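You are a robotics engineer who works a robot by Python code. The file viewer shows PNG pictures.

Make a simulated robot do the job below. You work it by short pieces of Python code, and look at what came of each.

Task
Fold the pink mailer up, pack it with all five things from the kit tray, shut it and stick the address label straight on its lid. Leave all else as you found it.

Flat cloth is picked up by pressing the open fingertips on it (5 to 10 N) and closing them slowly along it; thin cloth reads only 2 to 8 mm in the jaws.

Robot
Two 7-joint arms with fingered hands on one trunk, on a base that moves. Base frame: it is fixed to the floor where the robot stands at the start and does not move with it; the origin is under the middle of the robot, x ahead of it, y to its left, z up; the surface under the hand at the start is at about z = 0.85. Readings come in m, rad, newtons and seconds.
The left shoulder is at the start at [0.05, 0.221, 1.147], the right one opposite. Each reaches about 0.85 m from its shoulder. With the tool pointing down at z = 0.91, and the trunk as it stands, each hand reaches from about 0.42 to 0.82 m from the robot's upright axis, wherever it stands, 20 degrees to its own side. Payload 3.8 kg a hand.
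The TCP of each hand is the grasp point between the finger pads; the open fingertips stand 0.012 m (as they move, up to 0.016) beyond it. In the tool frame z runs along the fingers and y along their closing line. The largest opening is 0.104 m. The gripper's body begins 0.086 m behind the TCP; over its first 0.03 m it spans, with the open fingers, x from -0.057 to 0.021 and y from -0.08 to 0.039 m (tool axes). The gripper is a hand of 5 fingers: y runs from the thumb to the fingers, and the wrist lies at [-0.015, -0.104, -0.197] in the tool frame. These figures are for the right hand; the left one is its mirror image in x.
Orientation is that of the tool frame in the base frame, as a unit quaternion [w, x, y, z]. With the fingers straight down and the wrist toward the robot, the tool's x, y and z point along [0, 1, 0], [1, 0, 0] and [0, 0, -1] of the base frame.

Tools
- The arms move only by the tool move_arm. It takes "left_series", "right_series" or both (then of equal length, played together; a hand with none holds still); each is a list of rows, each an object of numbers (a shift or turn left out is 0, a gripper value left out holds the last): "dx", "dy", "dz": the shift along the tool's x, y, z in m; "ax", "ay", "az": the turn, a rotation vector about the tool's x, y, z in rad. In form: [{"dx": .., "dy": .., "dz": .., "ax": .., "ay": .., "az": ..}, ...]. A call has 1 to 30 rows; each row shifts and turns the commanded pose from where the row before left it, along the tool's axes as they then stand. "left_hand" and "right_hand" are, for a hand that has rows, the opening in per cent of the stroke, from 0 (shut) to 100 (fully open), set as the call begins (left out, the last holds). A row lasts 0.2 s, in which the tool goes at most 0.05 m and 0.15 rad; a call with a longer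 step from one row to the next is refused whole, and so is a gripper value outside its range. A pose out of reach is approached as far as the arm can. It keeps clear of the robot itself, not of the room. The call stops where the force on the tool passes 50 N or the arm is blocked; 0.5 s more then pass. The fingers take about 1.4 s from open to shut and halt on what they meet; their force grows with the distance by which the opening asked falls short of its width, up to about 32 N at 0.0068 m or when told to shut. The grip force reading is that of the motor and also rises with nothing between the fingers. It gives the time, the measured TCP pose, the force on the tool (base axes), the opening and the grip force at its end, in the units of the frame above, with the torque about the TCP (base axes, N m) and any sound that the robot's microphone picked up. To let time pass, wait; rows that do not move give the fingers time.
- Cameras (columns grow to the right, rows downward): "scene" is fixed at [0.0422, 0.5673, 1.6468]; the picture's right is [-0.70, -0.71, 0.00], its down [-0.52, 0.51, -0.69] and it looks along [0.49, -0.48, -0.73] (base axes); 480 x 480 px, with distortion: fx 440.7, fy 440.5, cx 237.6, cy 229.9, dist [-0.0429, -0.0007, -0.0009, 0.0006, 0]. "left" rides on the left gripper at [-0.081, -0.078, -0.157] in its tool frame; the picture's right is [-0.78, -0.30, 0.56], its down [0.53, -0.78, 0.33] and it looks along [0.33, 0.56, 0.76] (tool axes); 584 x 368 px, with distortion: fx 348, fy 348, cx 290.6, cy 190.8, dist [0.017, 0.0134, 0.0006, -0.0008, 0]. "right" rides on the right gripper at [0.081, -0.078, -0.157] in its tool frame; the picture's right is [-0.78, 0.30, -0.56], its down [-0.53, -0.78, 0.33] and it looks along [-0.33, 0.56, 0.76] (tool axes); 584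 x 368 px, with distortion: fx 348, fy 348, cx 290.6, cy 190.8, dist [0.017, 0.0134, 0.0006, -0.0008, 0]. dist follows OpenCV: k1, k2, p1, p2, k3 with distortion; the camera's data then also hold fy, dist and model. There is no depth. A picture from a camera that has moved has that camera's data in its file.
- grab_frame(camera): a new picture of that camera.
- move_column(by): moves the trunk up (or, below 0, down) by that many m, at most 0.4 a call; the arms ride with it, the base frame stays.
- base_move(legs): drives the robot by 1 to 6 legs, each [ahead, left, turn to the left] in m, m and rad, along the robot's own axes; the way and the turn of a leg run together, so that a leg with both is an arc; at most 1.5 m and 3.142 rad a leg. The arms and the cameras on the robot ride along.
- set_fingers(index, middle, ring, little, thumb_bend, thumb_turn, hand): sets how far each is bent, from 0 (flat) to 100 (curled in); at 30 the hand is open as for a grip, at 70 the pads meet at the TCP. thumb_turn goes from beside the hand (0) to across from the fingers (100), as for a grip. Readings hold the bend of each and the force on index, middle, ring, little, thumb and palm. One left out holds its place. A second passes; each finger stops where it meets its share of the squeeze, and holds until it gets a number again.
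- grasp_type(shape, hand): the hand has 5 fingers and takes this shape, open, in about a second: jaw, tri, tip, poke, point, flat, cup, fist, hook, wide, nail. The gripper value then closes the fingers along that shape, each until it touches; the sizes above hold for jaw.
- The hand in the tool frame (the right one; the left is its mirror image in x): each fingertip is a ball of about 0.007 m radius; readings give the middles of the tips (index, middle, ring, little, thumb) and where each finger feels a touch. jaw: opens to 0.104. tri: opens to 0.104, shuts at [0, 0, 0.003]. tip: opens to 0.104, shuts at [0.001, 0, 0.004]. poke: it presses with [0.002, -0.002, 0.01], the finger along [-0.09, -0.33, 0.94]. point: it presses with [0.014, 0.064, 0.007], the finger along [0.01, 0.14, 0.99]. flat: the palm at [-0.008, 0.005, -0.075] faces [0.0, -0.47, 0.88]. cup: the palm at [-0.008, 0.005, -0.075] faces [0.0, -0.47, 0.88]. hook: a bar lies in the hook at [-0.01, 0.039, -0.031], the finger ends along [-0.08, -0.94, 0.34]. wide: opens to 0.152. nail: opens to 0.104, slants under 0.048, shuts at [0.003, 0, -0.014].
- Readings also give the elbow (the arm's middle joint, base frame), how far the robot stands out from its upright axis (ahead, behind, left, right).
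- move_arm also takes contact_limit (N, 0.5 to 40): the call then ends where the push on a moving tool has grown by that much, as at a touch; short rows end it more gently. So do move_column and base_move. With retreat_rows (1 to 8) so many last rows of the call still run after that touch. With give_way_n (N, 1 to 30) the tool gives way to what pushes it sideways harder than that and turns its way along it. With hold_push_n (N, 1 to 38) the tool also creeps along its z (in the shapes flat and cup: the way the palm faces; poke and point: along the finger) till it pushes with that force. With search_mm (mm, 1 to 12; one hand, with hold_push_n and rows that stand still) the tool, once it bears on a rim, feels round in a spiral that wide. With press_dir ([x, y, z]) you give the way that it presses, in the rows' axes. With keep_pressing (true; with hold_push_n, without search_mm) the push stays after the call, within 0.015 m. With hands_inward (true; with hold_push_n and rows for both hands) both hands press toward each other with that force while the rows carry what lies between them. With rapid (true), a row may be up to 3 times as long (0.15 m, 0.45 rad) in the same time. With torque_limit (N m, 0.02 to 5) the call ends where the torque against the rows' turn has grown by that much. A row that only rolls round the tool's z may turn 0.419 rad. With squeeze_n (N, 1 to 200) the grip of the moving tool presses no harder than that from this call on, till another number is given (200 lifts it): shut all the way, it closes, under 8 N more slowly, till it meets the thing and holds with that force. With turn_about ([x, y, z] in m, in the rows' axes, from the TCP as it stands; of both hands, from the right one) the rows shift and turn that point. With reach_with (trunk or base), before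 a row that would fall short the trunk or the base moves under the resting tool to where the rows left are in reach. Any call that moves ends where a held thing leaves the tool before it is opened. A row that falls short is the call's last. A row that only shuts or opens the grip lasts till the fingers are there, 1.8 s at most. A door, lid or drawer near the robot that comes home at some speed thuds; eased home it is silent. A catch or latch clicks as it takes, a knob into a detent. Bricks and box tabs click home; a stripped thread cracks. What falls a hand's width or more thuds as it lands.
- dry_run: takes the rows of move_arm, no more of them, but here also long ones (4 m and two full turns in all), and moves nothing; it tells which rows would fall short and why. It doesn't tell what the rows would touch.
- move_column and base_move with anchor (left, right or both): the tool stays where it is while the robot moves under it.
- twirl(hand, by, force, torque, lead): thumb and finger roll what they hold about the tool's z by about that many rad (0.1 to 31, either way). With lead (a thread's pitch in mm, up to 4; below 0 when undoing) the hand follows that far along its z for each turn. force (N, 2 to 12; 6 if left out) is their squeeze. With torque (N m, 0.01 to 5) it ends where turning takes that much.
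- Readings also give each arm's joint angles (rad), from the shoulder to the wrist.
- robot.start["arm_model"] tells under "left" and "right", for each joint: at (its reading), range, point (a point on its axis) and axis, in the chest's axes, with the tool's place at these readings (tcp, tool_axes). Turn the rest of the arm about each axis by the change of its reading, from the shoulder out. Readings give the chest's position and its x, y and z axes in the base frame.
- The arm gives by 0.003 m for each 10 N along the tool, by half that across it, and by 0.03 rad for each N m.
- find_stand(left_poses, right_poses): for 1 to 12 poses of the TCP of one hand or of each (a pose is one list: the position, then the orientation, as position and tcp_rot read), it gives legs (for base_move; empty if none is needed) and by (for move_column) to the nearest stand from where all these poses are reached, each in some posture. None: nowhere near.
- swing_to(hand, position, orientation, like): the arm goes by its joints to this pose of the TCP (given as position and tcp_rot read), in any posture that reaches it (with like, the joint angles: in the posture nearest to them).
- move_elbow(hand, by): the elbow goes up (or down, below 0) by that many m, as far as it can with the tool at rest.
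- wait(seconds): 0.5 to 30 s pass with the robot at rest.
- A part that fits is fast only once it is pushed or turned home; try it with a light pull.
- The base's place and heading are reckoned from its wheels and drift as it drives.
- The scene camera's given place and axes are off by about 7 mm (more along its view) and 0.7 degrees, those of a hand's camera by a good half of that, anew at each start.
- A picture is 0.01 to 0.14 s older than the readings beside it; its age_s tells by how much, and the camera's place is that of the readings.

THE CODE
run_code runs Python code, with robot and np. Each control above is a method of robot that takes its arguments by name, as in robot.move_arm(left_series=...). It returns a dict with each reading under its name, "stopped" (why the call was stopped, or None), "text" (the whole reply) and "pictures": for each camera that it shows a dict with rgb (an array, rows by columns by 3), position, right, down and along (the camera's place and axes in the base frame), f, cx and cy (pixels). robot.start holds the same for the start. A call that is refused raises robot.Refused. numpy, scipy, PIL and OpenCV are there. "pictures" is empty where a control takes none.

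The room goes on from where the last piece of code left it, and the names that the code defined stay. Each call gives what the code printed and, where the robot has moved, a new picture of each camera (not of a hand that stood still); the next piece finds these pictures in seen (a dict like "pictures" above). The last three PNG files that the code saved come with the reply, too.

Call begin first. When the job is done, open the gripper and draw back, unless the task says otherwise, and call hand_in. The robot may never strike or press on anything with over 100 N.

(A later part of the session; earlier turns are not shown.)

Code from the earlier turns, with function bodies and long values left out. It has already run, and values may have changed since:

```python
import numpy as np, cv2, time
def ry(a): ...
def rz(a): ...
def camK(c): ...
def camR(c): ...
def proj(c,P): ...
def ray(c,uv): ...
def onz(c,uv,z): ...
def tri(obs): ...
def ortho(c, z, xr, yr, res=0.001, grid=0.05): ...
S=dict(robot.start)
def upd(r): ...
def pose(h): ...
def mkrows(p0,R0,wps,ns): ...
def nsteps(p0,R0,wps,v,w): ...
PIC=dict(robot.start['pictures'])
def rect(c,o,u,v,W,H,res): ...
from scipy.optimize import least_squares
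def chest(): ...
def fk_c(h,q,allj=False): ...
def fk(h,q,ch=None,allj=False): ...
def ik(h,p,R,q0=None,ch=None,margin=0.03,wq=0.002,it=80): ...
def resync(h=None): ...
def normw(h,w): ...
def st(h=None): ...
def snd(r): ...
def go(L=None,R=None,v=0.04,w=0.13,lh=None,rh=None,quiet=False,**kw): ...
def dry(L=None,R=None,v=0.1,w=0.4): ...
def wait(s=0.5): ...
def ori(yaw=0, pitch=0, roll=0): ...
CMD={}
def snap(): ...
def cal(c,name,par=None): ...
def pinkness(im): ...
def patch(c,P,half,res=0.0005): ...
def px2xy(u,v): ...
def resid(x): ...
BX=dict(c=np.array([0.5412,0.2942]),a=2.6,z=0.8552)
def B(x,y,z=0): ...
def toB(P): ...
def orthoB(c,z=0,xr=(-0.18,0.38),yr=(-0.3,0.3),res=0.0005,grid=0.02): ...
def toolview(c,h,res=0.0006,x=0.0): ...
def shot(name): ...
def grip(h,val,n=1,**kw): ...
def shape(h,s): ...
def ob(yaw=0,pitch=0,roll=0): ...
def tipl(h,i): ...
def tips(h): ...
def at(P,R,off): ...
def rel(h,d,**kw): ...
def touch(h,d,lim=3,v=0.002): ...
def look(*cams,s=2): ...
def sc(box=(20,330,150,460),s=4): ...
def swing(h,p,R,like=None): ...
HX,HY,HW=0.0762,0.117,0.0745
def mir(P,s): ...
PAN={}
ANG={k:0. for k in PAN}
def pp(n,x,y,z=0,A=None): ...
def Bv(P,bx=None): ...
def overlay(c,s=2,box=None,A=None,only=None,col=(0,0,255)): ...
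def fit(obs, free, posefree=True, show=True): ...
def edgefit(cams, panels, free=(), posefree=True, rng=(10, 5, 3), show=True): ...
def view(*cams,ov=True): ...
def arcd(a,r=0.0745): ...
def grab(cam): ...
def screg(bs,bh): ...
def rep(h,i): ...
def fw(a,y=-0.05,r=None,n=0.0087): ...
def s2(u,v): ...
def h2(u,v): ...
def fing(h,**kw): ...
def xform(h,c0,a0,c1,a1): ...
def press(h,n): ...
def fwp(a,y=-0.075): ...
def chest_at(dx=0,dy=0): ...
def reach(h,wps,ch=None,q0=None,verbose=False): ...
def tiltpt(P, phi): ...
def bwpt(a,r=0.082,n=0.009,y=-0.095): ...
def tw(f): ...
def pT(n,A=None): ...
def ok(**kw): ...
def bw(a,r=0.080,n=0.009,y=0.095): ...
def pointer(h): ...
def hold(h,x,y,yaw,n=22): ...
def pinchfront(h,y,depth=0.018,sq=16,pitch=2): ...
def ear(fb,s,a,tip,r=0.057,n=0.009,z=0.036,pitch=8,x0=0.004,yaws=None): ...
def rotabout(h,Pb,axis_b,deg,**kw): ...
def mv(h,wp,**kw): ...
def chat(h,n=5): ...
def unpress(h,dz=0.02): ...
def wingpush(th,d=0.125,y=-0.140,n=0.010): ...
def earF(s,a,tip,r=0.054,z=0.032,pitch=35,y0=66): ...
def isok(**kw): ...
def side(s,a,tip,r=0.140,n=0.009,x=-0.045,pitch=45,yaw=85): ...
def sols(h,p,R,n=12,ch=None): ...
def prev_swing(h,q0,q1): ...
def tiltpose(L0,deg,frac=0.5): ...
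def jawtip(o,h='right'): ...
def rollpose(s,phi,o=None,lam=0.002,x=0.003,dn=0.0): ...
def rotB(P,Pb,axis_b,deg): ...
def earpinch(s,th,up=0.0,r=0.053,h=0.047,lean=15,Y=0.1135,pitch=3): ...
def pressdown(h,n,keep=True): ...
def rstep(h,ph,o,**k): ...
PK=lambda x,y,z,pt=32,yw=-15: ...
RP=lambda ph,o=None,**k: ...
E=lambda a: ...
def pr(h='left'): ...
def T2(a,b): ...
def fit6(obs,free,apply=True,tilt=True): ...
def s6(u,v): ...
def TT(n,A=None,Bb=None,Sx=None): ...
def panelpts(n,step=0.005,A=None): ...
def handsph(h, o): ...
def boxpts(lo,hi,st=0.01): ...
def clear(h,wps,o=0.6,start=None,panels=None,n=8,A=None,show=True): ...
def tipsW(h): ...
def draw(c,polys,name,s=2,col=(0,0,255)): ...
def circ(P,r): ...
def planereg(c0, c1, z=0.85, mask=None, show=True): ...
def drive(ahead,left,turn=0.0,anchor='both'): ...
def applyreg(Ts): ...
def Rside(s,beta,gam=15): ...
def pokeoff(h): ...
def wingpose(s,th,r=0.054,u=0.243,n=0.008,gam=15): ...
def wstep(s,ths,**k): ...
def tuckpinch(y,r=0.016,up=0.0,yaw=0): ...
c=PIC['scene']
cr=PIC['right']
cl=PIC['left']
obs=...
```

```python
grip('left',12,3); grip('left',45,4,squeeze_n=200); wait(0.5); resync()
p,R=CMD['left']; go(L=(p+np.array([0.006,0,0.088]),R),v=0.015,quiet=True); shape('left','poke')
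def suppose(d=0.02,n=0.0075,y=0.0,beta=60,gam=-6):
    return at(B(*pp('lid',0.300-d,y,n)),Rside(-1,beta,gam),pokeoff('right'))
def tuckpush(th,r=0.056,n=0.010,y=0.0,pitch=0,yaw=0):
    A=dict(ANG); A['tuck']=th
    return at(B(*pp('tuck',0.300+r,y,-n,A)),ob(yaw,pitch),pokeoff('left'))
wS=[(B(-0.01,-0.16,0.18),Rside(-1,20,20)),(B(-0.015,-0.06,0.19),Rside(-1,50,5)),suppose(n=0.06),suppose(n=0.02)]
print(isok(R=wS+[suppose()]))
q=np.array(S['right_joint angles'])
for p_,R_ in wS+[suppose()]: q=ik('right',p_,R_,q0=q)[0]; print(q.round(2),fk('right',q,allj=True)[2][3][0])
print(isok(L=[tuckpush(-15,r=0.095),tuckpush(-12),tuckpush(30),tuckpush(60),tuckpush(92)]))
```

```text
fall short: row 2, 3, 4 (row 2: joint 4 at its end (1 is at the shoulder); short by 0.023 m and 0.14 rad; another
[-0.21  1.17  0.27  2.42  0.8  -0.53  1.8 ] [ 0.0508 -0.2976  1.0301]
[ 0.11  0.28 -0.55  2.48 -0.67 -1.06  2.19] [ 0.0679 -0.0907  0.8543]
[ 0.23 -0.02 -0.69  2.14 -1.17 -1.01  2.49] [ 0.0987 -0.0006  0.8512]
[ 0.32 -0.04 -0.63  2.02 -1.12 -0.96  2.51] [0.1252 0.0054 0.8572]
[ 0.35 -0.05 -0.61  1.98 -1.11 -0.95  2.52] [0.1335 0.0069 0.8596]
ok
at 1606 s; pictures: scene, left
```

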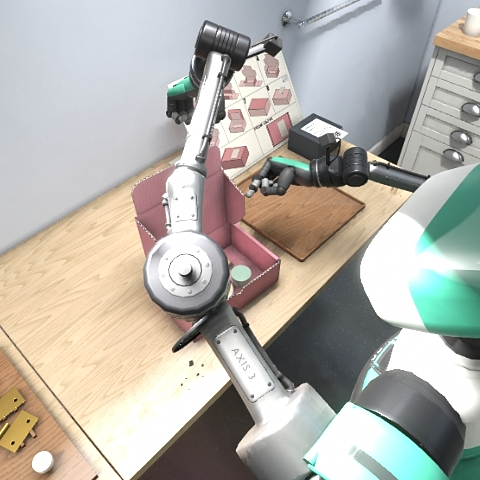

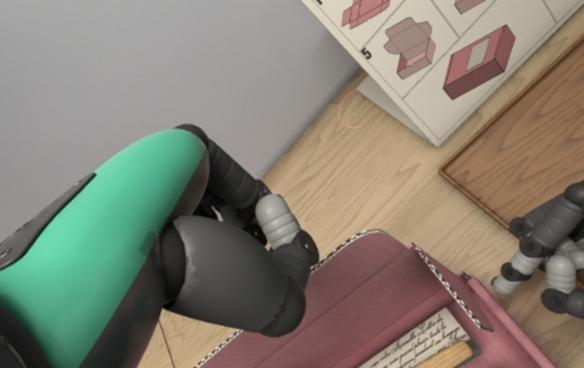

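```python
go(L=(B(0.125,0.0,0.335),ob(0,0)),v=0.025,quiet=True)
wS=[(B(0.0,-0.15,0.18),Rside(-1,15,45)),(B(-0.002,-0.07,0.185),Rside(-1,25,45)),(B(0.02,0.0,0.19),Rside(-1,35,35)),suppose(n=0.04,beta=50,gam=10),suppose(n=0.02,beta=55)]
print(isok(R=wS+[suppose(beta=55)]))
q=np.array(S['right_joint angles'])
for p_,R_ in wS+[suppose(beta=55)]: q=ik('right',p_,R_,q0=q)[0]; print(q.round(2),fk('right',q,allj=True)[2][3][0])
clear('right',wS,0.0)
```

```text
ok
[ 0.56  1.21 -0.28  2.33  1.01 -1.03  1.53] [ 0.1295 -0.2955  1.0579]
[ 0.87  0.83 -0.63  2.38  0.58 -1.47  1.83] [ 0.2141 -0.2258  1.0051]
[ 0.93  0.55 -0.84  2.27  0.18 -1.56  2.08] [ 0.2536 -0.1541  0.9764]
[ 0.77  0.47 -0.93  2.21 -0.42 -1.42  2.51] [ 0.2277 -0.1331  0.9375]
[ 0.7   0.41 -0.98  2.04 -0.8  -1.28  2.84] [ 0.2154 -0.1166  0.9204]
[ 0.72  0.4  -0.97  2.   -0.79 -1.26  2.85] [ 0.2199 -0.1145  0.9229]
  leg 0 clear 22 mm ('wR', 'fing', np.float64(0.125))
  leg 1 clear -8 mm ('wR', 'fing', np.float64(1.0))
  leg 2 clear -6 mm ('wR', 'fing', np.float64(0.25))
  leg 3 clear 20 mm ('wR', 'fing', np.float64(0.25))
  leg 4 clear 4 mm ('lid', 'fing', np.float64(1.0))
at 1607 s; pictures: scene, left
```

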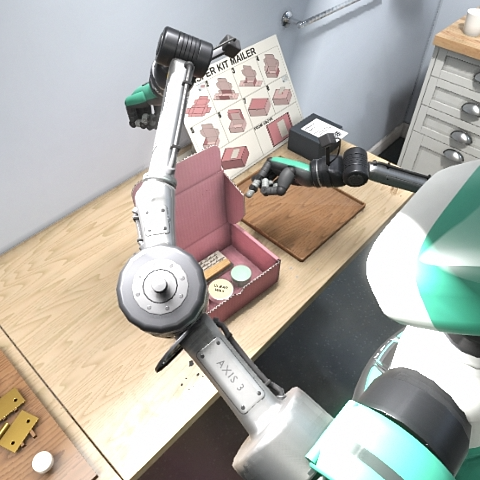

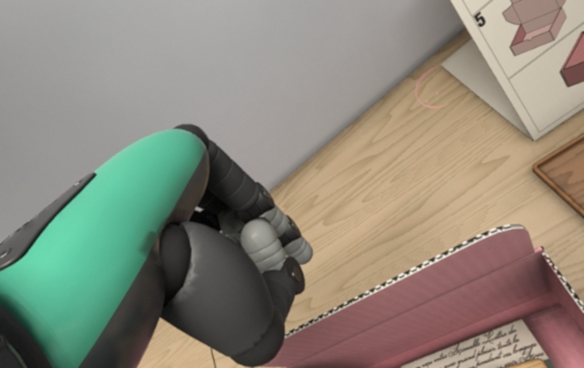

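```python
wS=[(B(0.0,-0.16,0.215),Rside(-1,15,50)),(B(-0.012,-0.07,0.235),Rside(-1,28,55)),(B(0.01,0.0,0.215),Rside(-1,40,40)),suppose(n=0.045,beta=50,gam=12),suppose(n=0.03,beta=55,gam=-3)]
r_=isok(R=wS+[suppose(beta=55,gam=-3)]); print(r_)
m_=clear('right',wS,0.0)
if r_=='ok' and m_>0.008:
    go(R=wS,v=0.02,w=0.09,quiet=True); wait(0.8); st(); print(S['right_joint angles'],S['right_elbow'])
    view('scene','right','left')
```

```text
ok
  leg 0 clear 23 mm ('wR', 'fing', np.float64(0.125))
  leg 1 clear 27 mm ('wR', 'fing', np.float64(0.625))
  leg 2 clear 26 mm ('wR', 'fing', np.float64(0.75))
  leg 3 clear 24 mm ('wR', 'fing', np.float64(1.0))
  leg 4 clear 15 mm ('lid', 'fing', np.float64(1.0))
L p [0.6234 0.1851 1.1893] z [-0. -0. -1.] y [ 1.   -0.05 -0.  ] F [-0.4, -0.9, 0.4] gap 0.0 ff [0.0, 0.0, 0.0, 0.0, 0.0, 0.0]
R p [0.5552 0.1853 1.0579] z [0.84 0.54 0.06] y [ 0.54 -0.84  0.  ] F [0.6, 0.8, -1.0] gap 0.0 ff [0.0, 0.0, 0.1, 0.0, 0.0, 0.0]
[0.829, 0.49, -1.1, 2.098, -0.684, -1.405, 2.861] [0.2371, -0.1326, 0.9482]
at 1613 s; pictures: scene, right, scene.png, right.png, left.png
```

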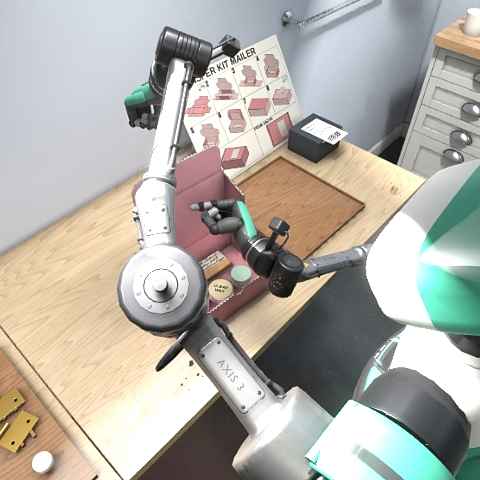

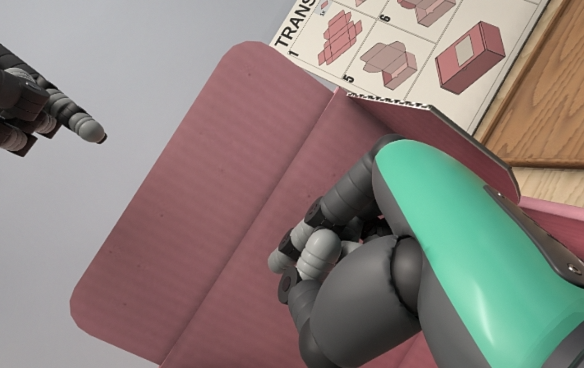

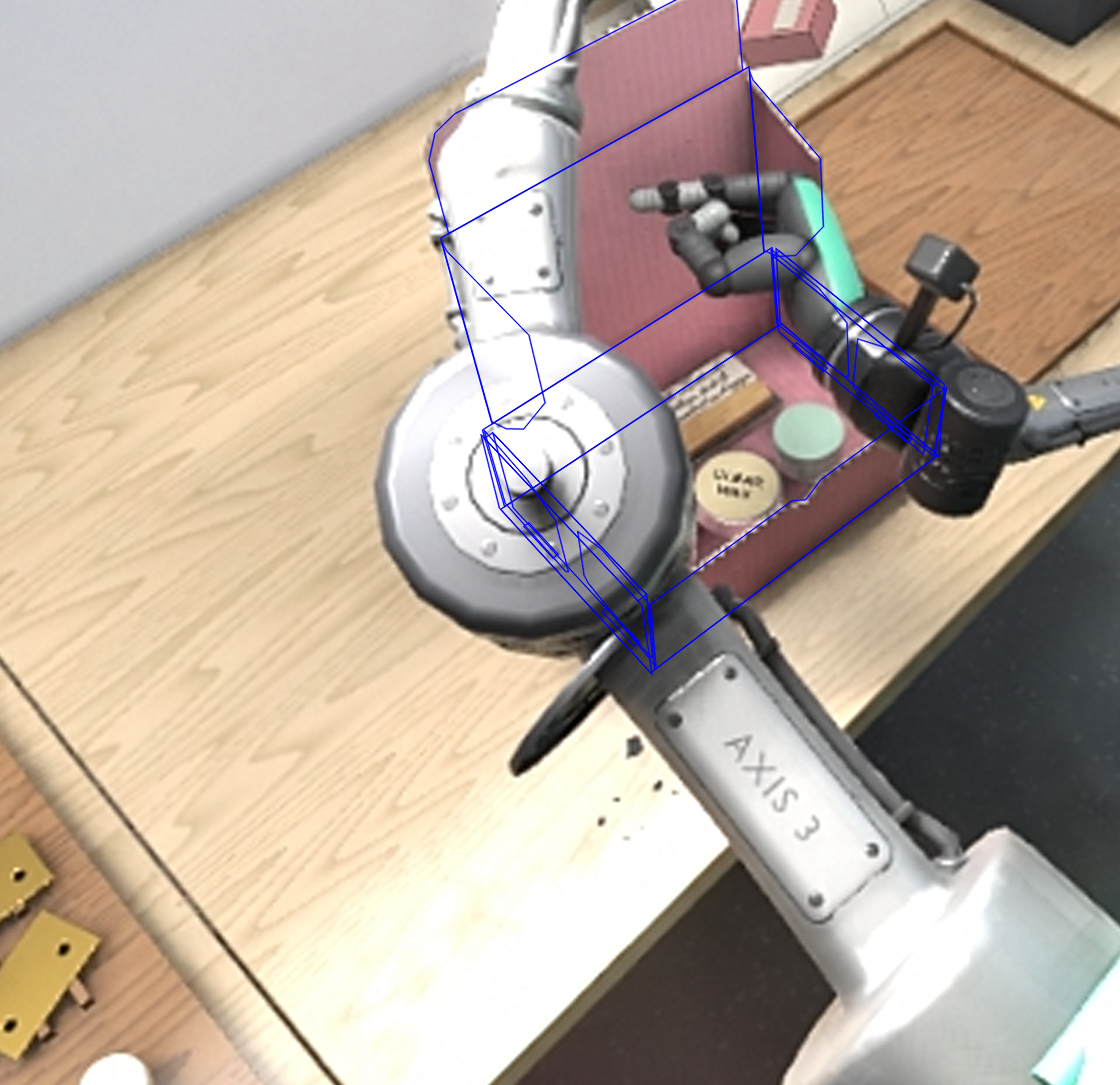

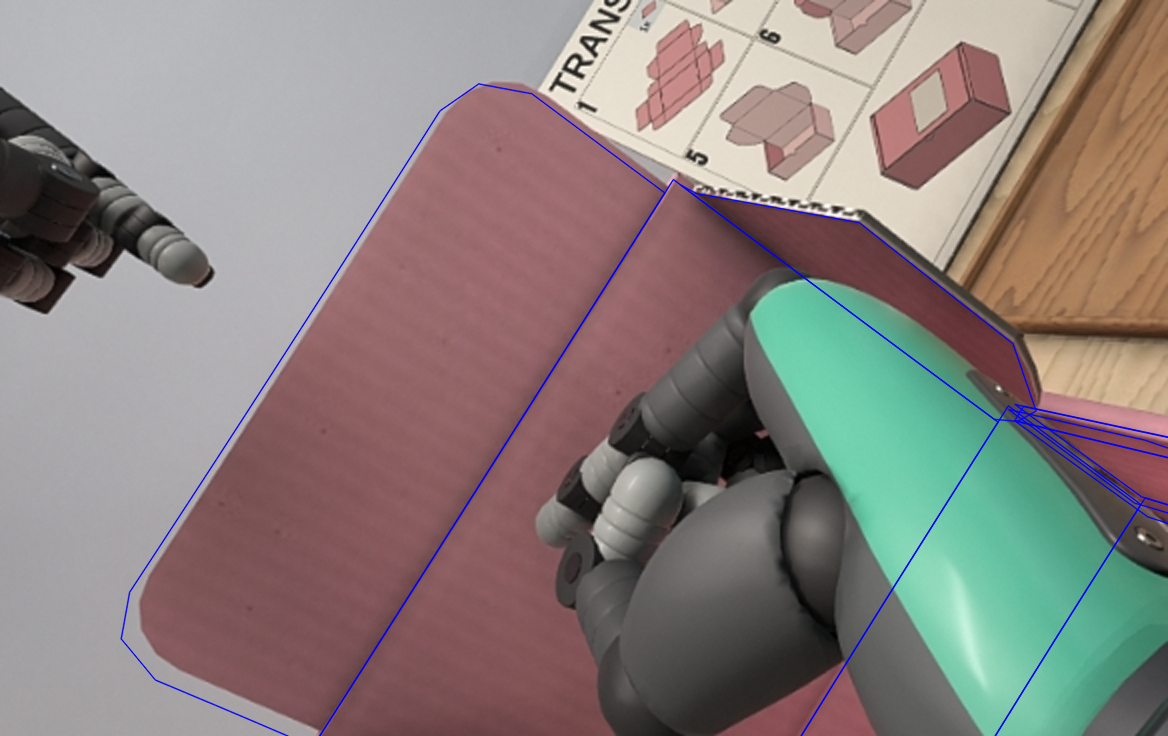

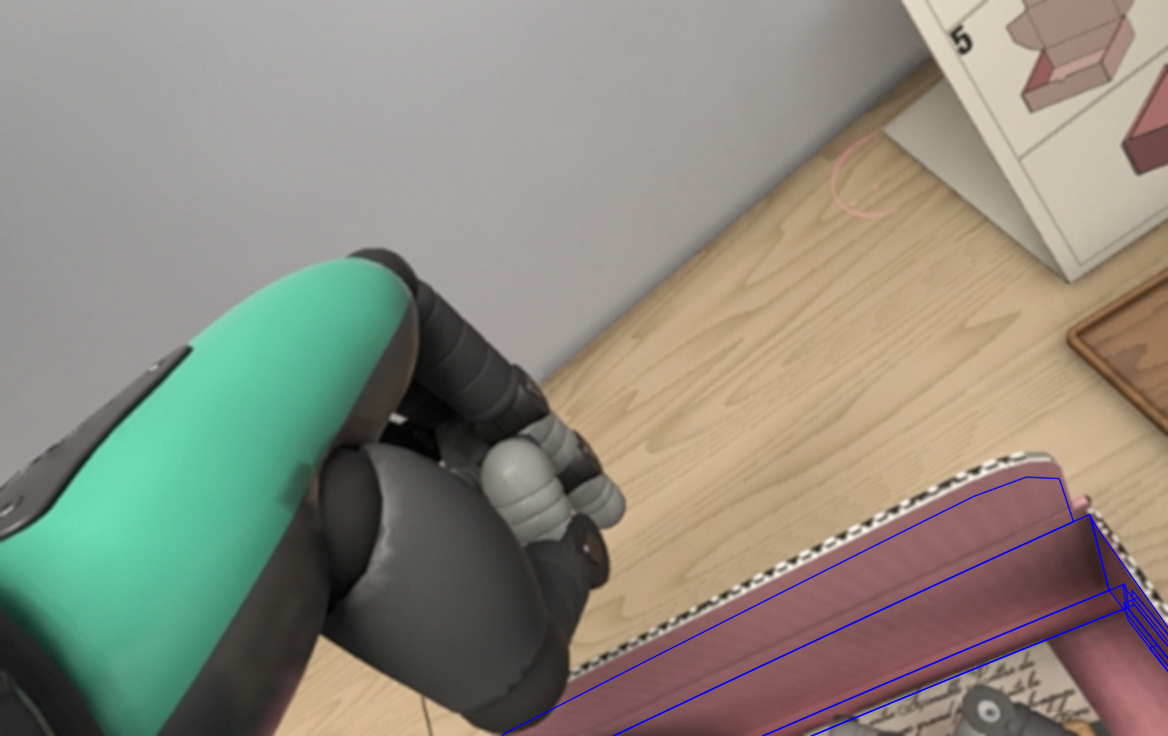

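```python
ANG['lid']=-1.8; resync()
go(R=suppose(n=0.0085,beta=55,gam=-3),v=0.005,quiet=True)
go(L=[tuckpush(-14,r=0.085),tuckpush(-12)],v=0.01,quiet=True); wait(0.5)
def tstep(ths,**k):
    for t in ths:
        mv('left',tuckpush(t,**k),v=0.006,w=0.06,quiet=True); wait(0.5)
        print(t,(tips('left')[0]*1000).round(1),'F',(np.array(S['left_mean force'])@rz(BX['a'])).round(1),S['left_finger forces'][0],'| S',(tips('right')[0]*1000).round(1),(np.array(S['right_mean force'])@rz(BX['a'])).round(1),S['right_finger forces'])
tstep([0,10,22,35])
ANG['tuck']=33
view('scene','right','left')
```

```text
0 [113.4   1.6 277.5] F [ 0.1 -0.1  0. ] 0.0 | S [ 85.1  -0.7 201.2] [ 0.2 -0.1 -0.3] [0.1, 0.0, 0.0, 0.0, 0.1, 0.0]
10 [103.9   1.2 278.1] F [ 1.2  0.5 -0.4] 0.7 | S [ 83.    0.2 202. ] [-1.3 -0.5  0.1] [0.8, 0.0, 0.0, 0.0, 0.0, 0.0]
22 [ 90.9  -0.4 277.9] F [ 2.1 -0.1 -0.6] 2.1 | S [ 80.8   1.8 202.9] [-3.1 -0.  -0.4] [3.0, 0.0, 0.0, 0.0, 0.1, 0.1]
35 [ 79.    0.5 277.2] F [ 4.7 -0.2  0.6] 4.2 | S [ 83.7   0.2 200.7] [-6.   0.4  0.3] [5.8, 0.0, 0.0, 0.0, 0.0, 0.0]
at 1623 s; pictures: scene, right, left, scene.png, right.png, left.png
```

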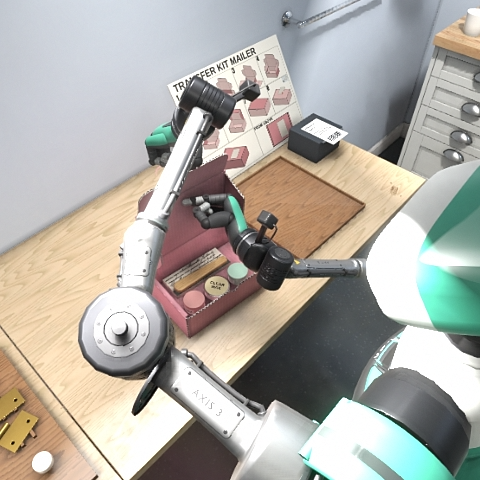

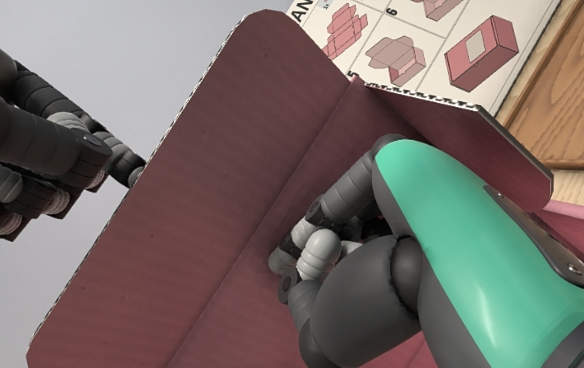

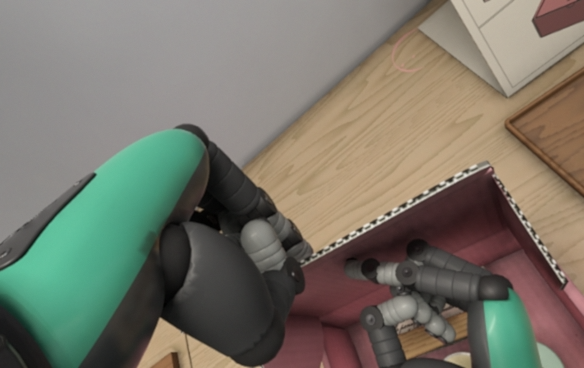

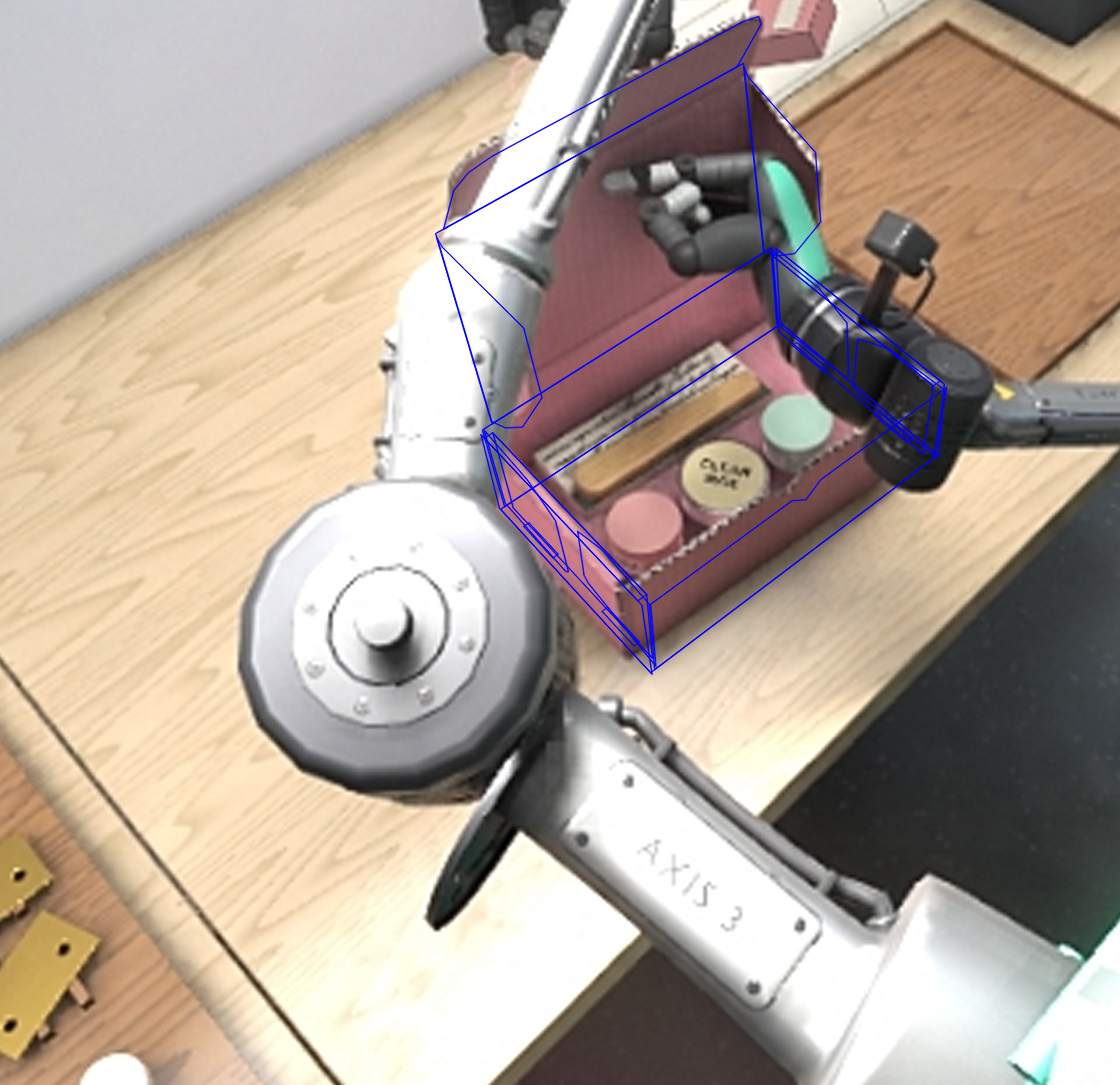

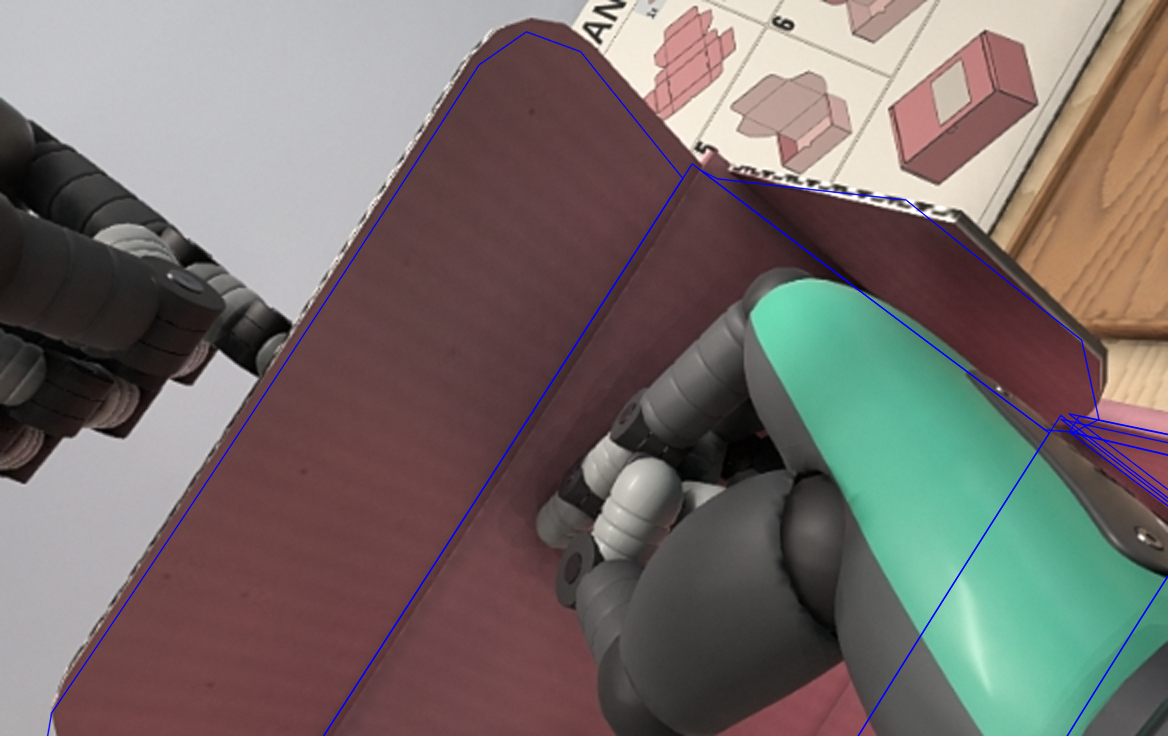

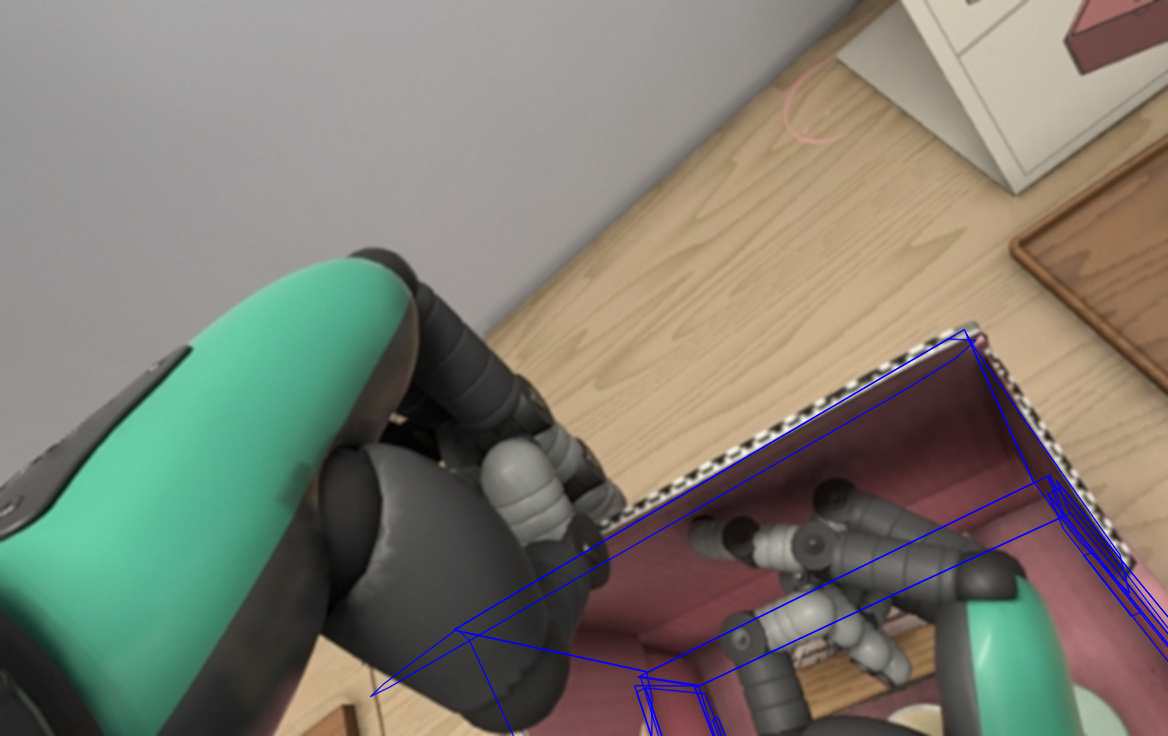

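```python
tstep([47,60,72])
view('scene','right','left',ov=False)
```

```text
47 [ 67.7   0.  270.6] F [ 4.6 -0.5  0.3] 3.6 | S [ 82.8   0.6 202.2] [-5.   0.2 -1.4] [4.4, 0.0, 0.0, 0.0, 0.0, 0.0]
60 [ 55.3  -1.2 264.2] F [3.3 1.6 2.9] 3.1 | S [ 78.1   3.7 201.7] [-3.5 -1.  -1.6] [2.1, 0.1, 0.0, 0.0, 0.0, 0.0]
72 [ 46.5  -0.5 256.9] F [1.5 1.4 6. ] 5.0 | S [ 75.    6.7 203.4] [-3.  -0.2 -1.1] [3.1, 0.1, 0.0, 0.0, 0.0, 0.0]
at 1628 s; pictures: scene, left, scene.png, right.png, left.png
```

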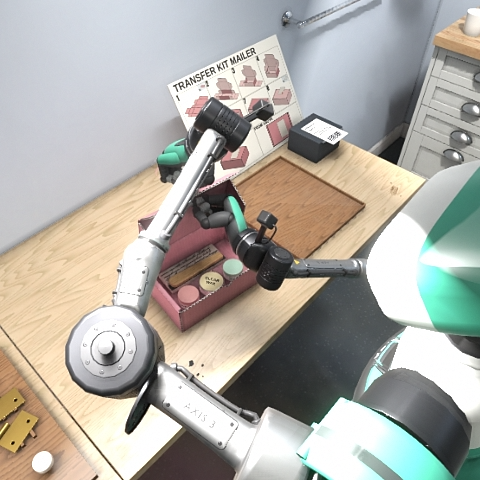

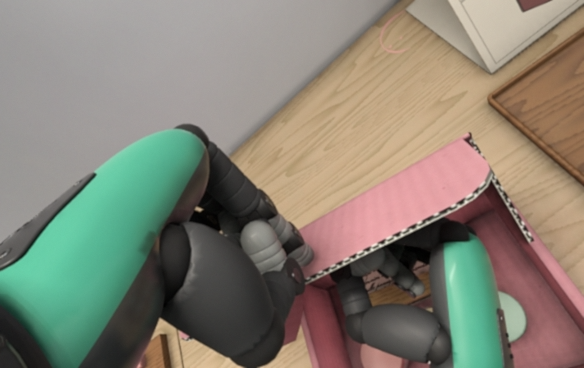

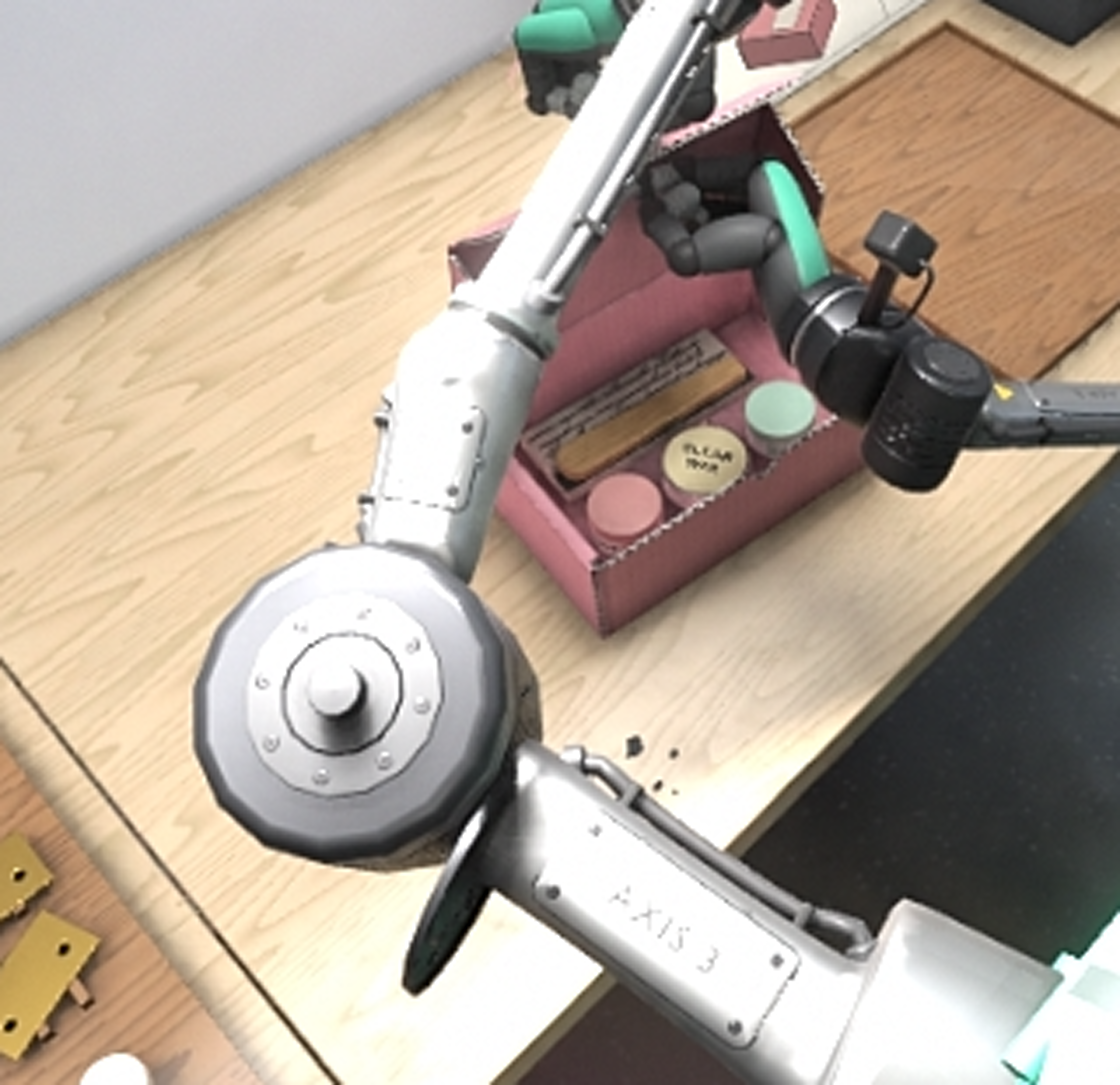

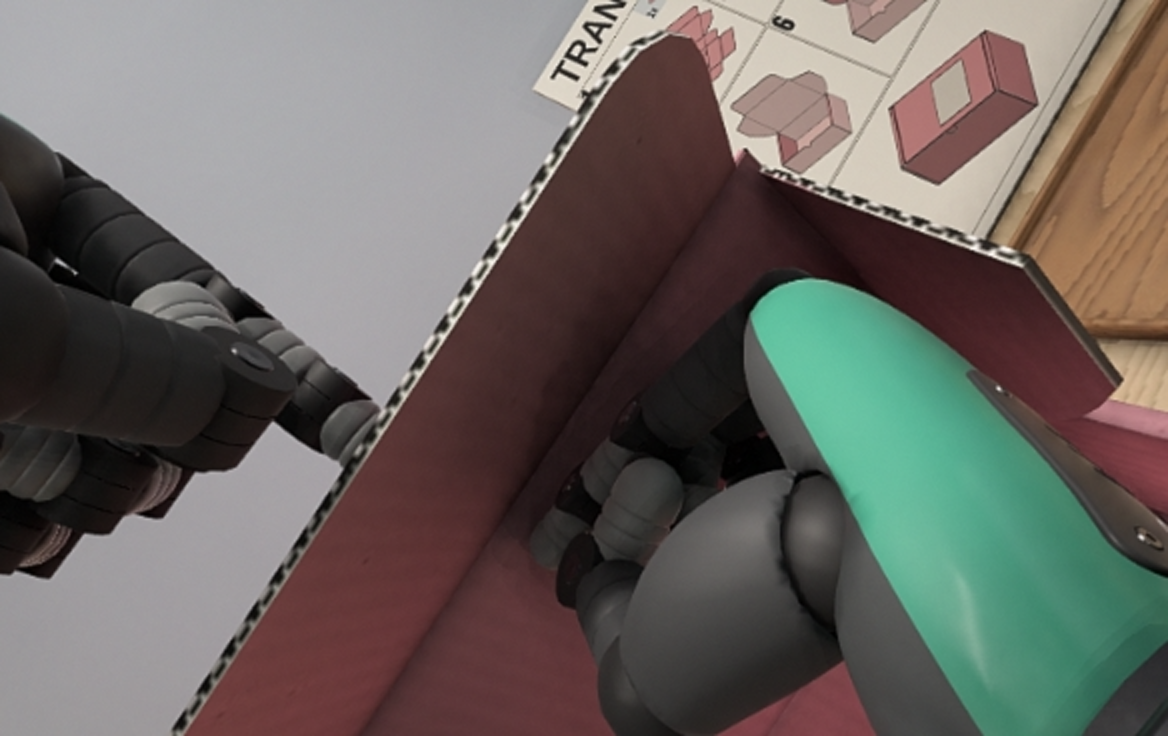

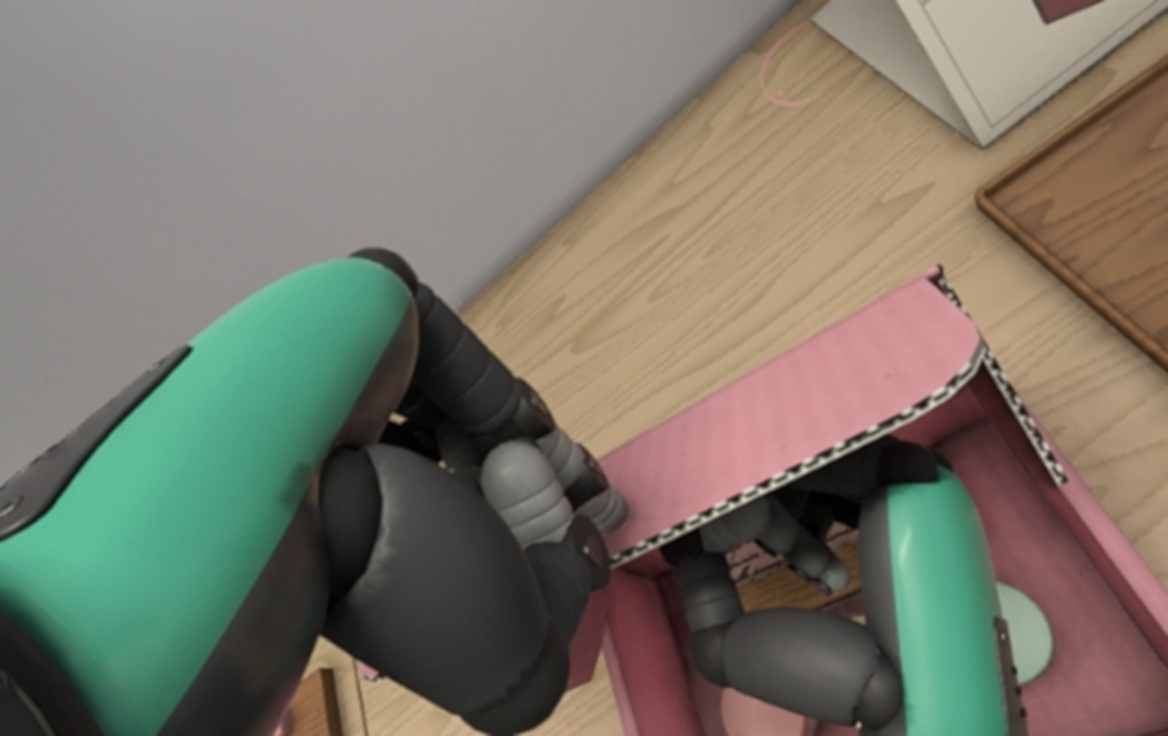

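```python
def fitL(obs,free,apply=True):
    # obs with x or y None slide along that flat coordinate
    idx=[i for i,o in enumerate(obs) if o[2] is None or o[3] is None]; nf=len(free)
    def un(x):
        A=dict(ANG); A.update({k:x[3+i] for i,k in enumerate(free)})
        return A,dict(c=BX['c']+x[:2]*0.001,a=BX['a']+x[2],z=BX['z'])
    def f(x):
        A,bx=un(x); out=[]
        for i,(c,n,a_,b_,u_,v_) in enumerate(obs):
            if i in idx:
                t=x[3+nf+idx.index(i)]*0.001
                if b_ is None: b_=t
                else: a_=t+np.mean(np.array(PAN[n][3])[:,0])
            out.append(proj(c,Bv(pp(n,a_,b_,0,A),bx))[0]-np.array([u_,v_]))
        return np.r_[np.ravel(out),x[:3]*0.005]
    s_=least_squares(f,np.r_[0,0,0,[ANG[k] for k in free],np.zeros(len(idx))].astype(float))
    A,bx=un(s_.x); print(bx,{k:round(float(A[k]),1) for k in free},'res',np.linalg.norm(s_.fun[:-3].reshape(-1,2),axis=1).round(1))
    if apply: ANG.update(A); BX.update(bx)
c=PIC['scene']; cr=PIC['right']; cl=PIC['left']
obs=[(c,'front',-.151,.114,*s2(598,568)),(c,'base',-HX,HY,*s2(604,632)),(c,'lid',.3,.107,*s2(450,247)),(c,'front',-.151,None,*s2(830,421)),(c,'base',-HX,None,*s2(850,470)),
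(cr,'lid',.3,-.107,*h2(744,153)),(cr,'wR',.27,-.172,*h2(1024,262)),(cr,'wR',.217,-.172,*h2(1118,385)),(cr,'tuck',.369,None,*h2(400,398)),(cr,'tuck',.369,None,*h2(200,705)),(cr,'tuck',.369,None,*h2(560,155)),
(cl,'lid',.3,-.107,*h2(938,270)),(cl,'wR',.27,-.172,*h2(1061,481)),(cl,'base',.075,-.110,*h2(990,422)),(cl,'tuck',.369,None,*h2(700,521)),(cl,'tuck',.369,None,*h2(900,419))]
ANG['tuck']=55; ANG['lid']=15
fitL(obs,['back','lid','wR','tuck'])
print(pp('lid',0.3,0),pp('tuck',0.369,0),tips('left')[0],tips('right')[0])
view('scene','right','left')
```

```text
{'c': array([0.5303, 0.1889]), 'a': np.float64(-6.247220180472432), 'z': np.float64(0.8538735172763556)} {'back': 79.6, 'lid': 24.8, 'wR': 90.1, 'tuck': 34.4} res [0.4 0.9 1.4 0.  0.9 3.  2.  6.4 0.4 2.2 0.5 3.2 5.  3.4 0.5 3. ]
[0.0523 0.     0.2179] [0.0004 0.     0.2633] [ 0.0159 -0.0008  0.2569] [0.0439 0.0082 0.2034]
at 1628 s; pictures: scene.png, right.png, left.png
```

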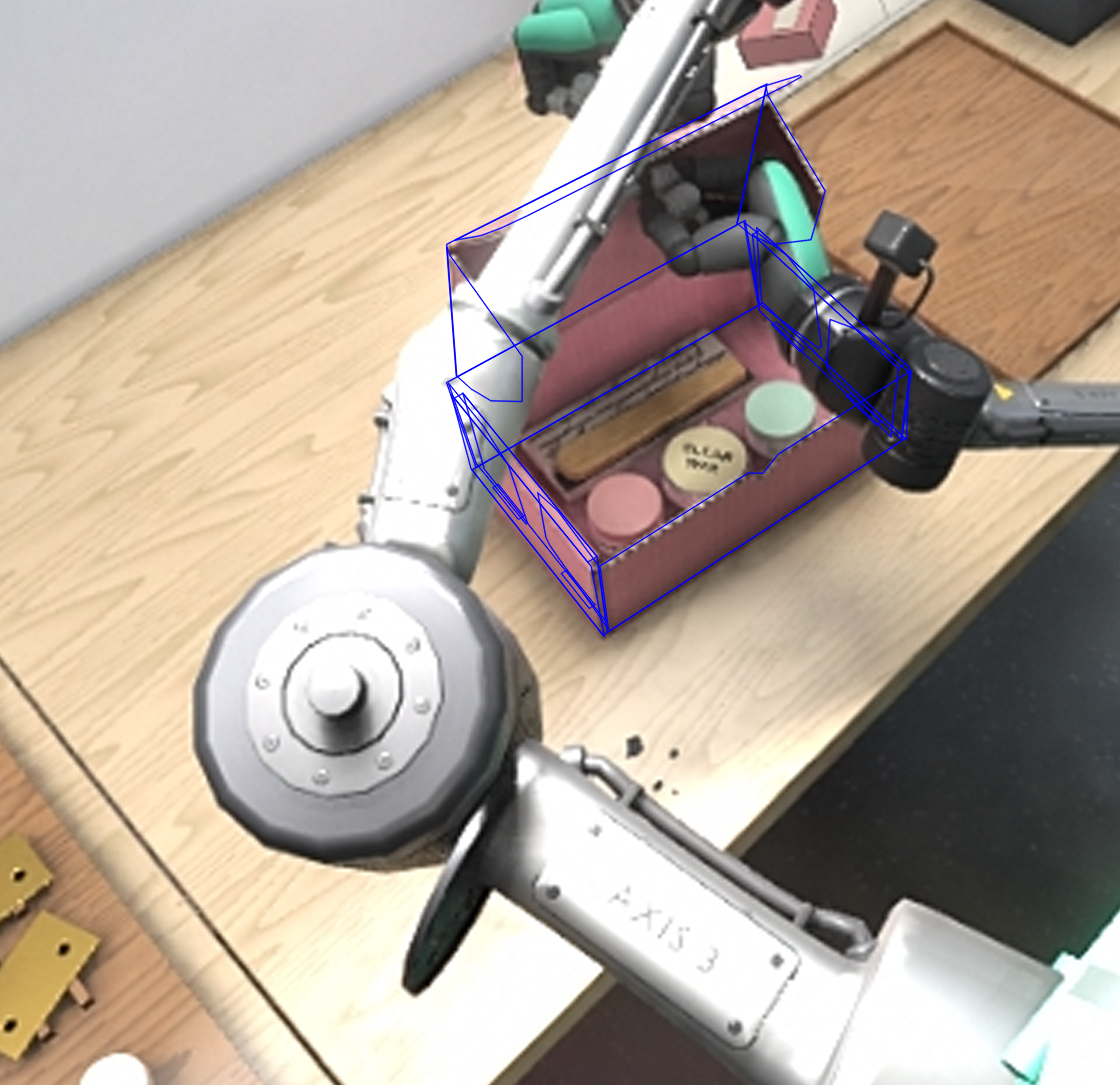

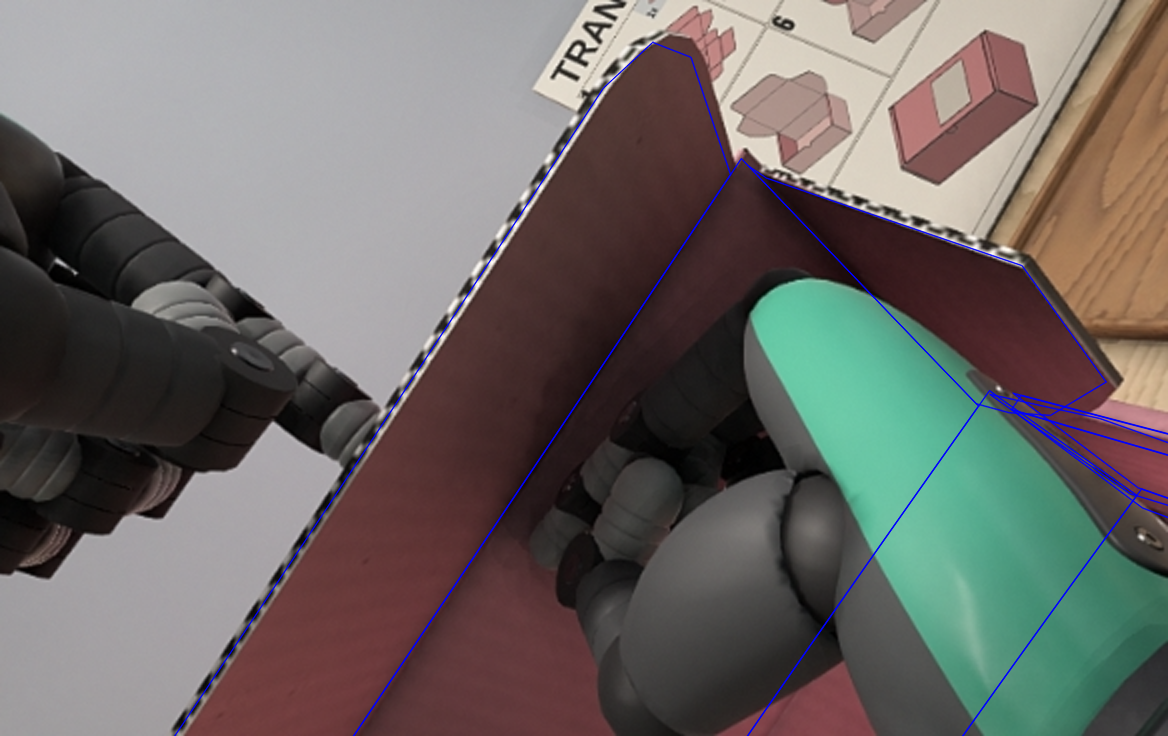

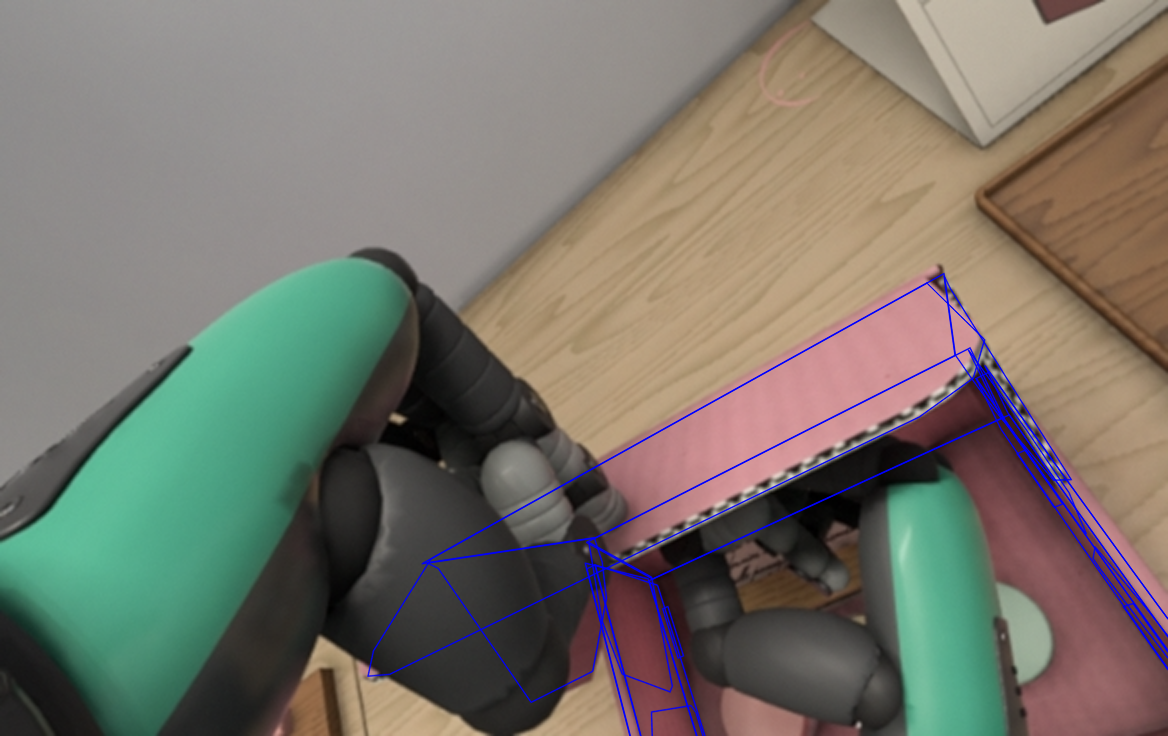

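```python
def rot2(P,C,deg):
    # rotate about an axis along box y through C=(x,z); deg>0 = folding toward the robot
    a_=np.radians(deg); dx,dz=P[0]-C[0],P[2]-C[1]
    return np.array([C[0]+dx*np.cos(a_)-dz*np.sin(a_),P[1],C[1]+dx*np.sin(a_)+dz*np.cos(a_)])
def tipcmd(h): p,R=CMD[h]; return toB(p+R@pokeoff(h))
def totip(h,P): return at(B(*P),CMD[h][1],pokeoff(h))
def rp2():
    wait(0.5); print('P',(tips('left')[0]*1000).round(1),(np.array(S['left_mean force'])@rz(BX['a'])).round(1),S['left_finger forces'][0],'| S',(tips('right')[0]*1000).round(1),(np.array(S['right_mean force'])@rz(BX['a'])).round(1),S['right_finger forces'])
Cc=np.array([0.048,0.217]); Hh=np.array([0.085,0.074])
print(tipcmd('left'),tipcmd('right'))
for i in range(2):
    go(L=totip('left',rot2(tipcmd('left'),Cc,9)),v=0.005,quiet=True); rp2()
for i in range(2):
    go(L=totip('left',rot2(tipcmd('left'),Hh,-5)),R=totip('right',rot2(tipcmd('right'),Hh,-5)),v=0.005,quiet=True); Cc=rot2([Cc[0],0,Cc[1]],Hh,-5)[[0,2]]; rp2()
ANG['lid']-=10; ANG['tuck']+=20
view('scene','right','left')
```

```text
[ 0.0173 -0.0002  0.2544] [0.0542 0.002  0.2039]
P [ 14.8   0.  250.6] [ 0.2 -0.4  6.2] 5.3 | S [ 47.7   6.2 204.5] [-2.3  0.7 -0.6] [2.5, 0.1, 0.0, 0.1, 0.0, 0.0]
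  >> heard: click, click
P [ 10.1  -0.8 243.8] [ 0.3 -0.5  5.6] 4.8 | S [ 44.4   6.7 204.2] [-1.8 -0.4 -0.9] [1.8, 0.0, 0.0, 0.1, 0.0, 0.0]
 err [-0.9 -1.7  4.4] 0.2 deg | L p [0.5516 0.1876 1.1105] z [ 0. -0. -1.] y [ 1.   -0.05  0.  ] F [1.2, 0.1, 3.9] gap 0.0 ff [4.0, 0.0, 0.0, 0.0, 0.1, 0.0]
P [ 26.4   0.2 249. ] [ 1.5 -0.9  4.2] 4.3 | S [ 58.7   6.6 205.7] [-3.5  0.5  0.2] [3.1, 0.0, 0.0, 0.0, 0.0, 0.1]
P [ 43.2  -0.  253. ] [ 4.  -0.7  2.1] 3.6 | S [ 79.1   1.5 206.1] [-5.5  0.6 -1.2] [5.3, 0.1, 0.0, 0.1, 0.0, 0.0]
at 1634 s; pictures: scene, right, left, scene.png, right.png, left.png
```

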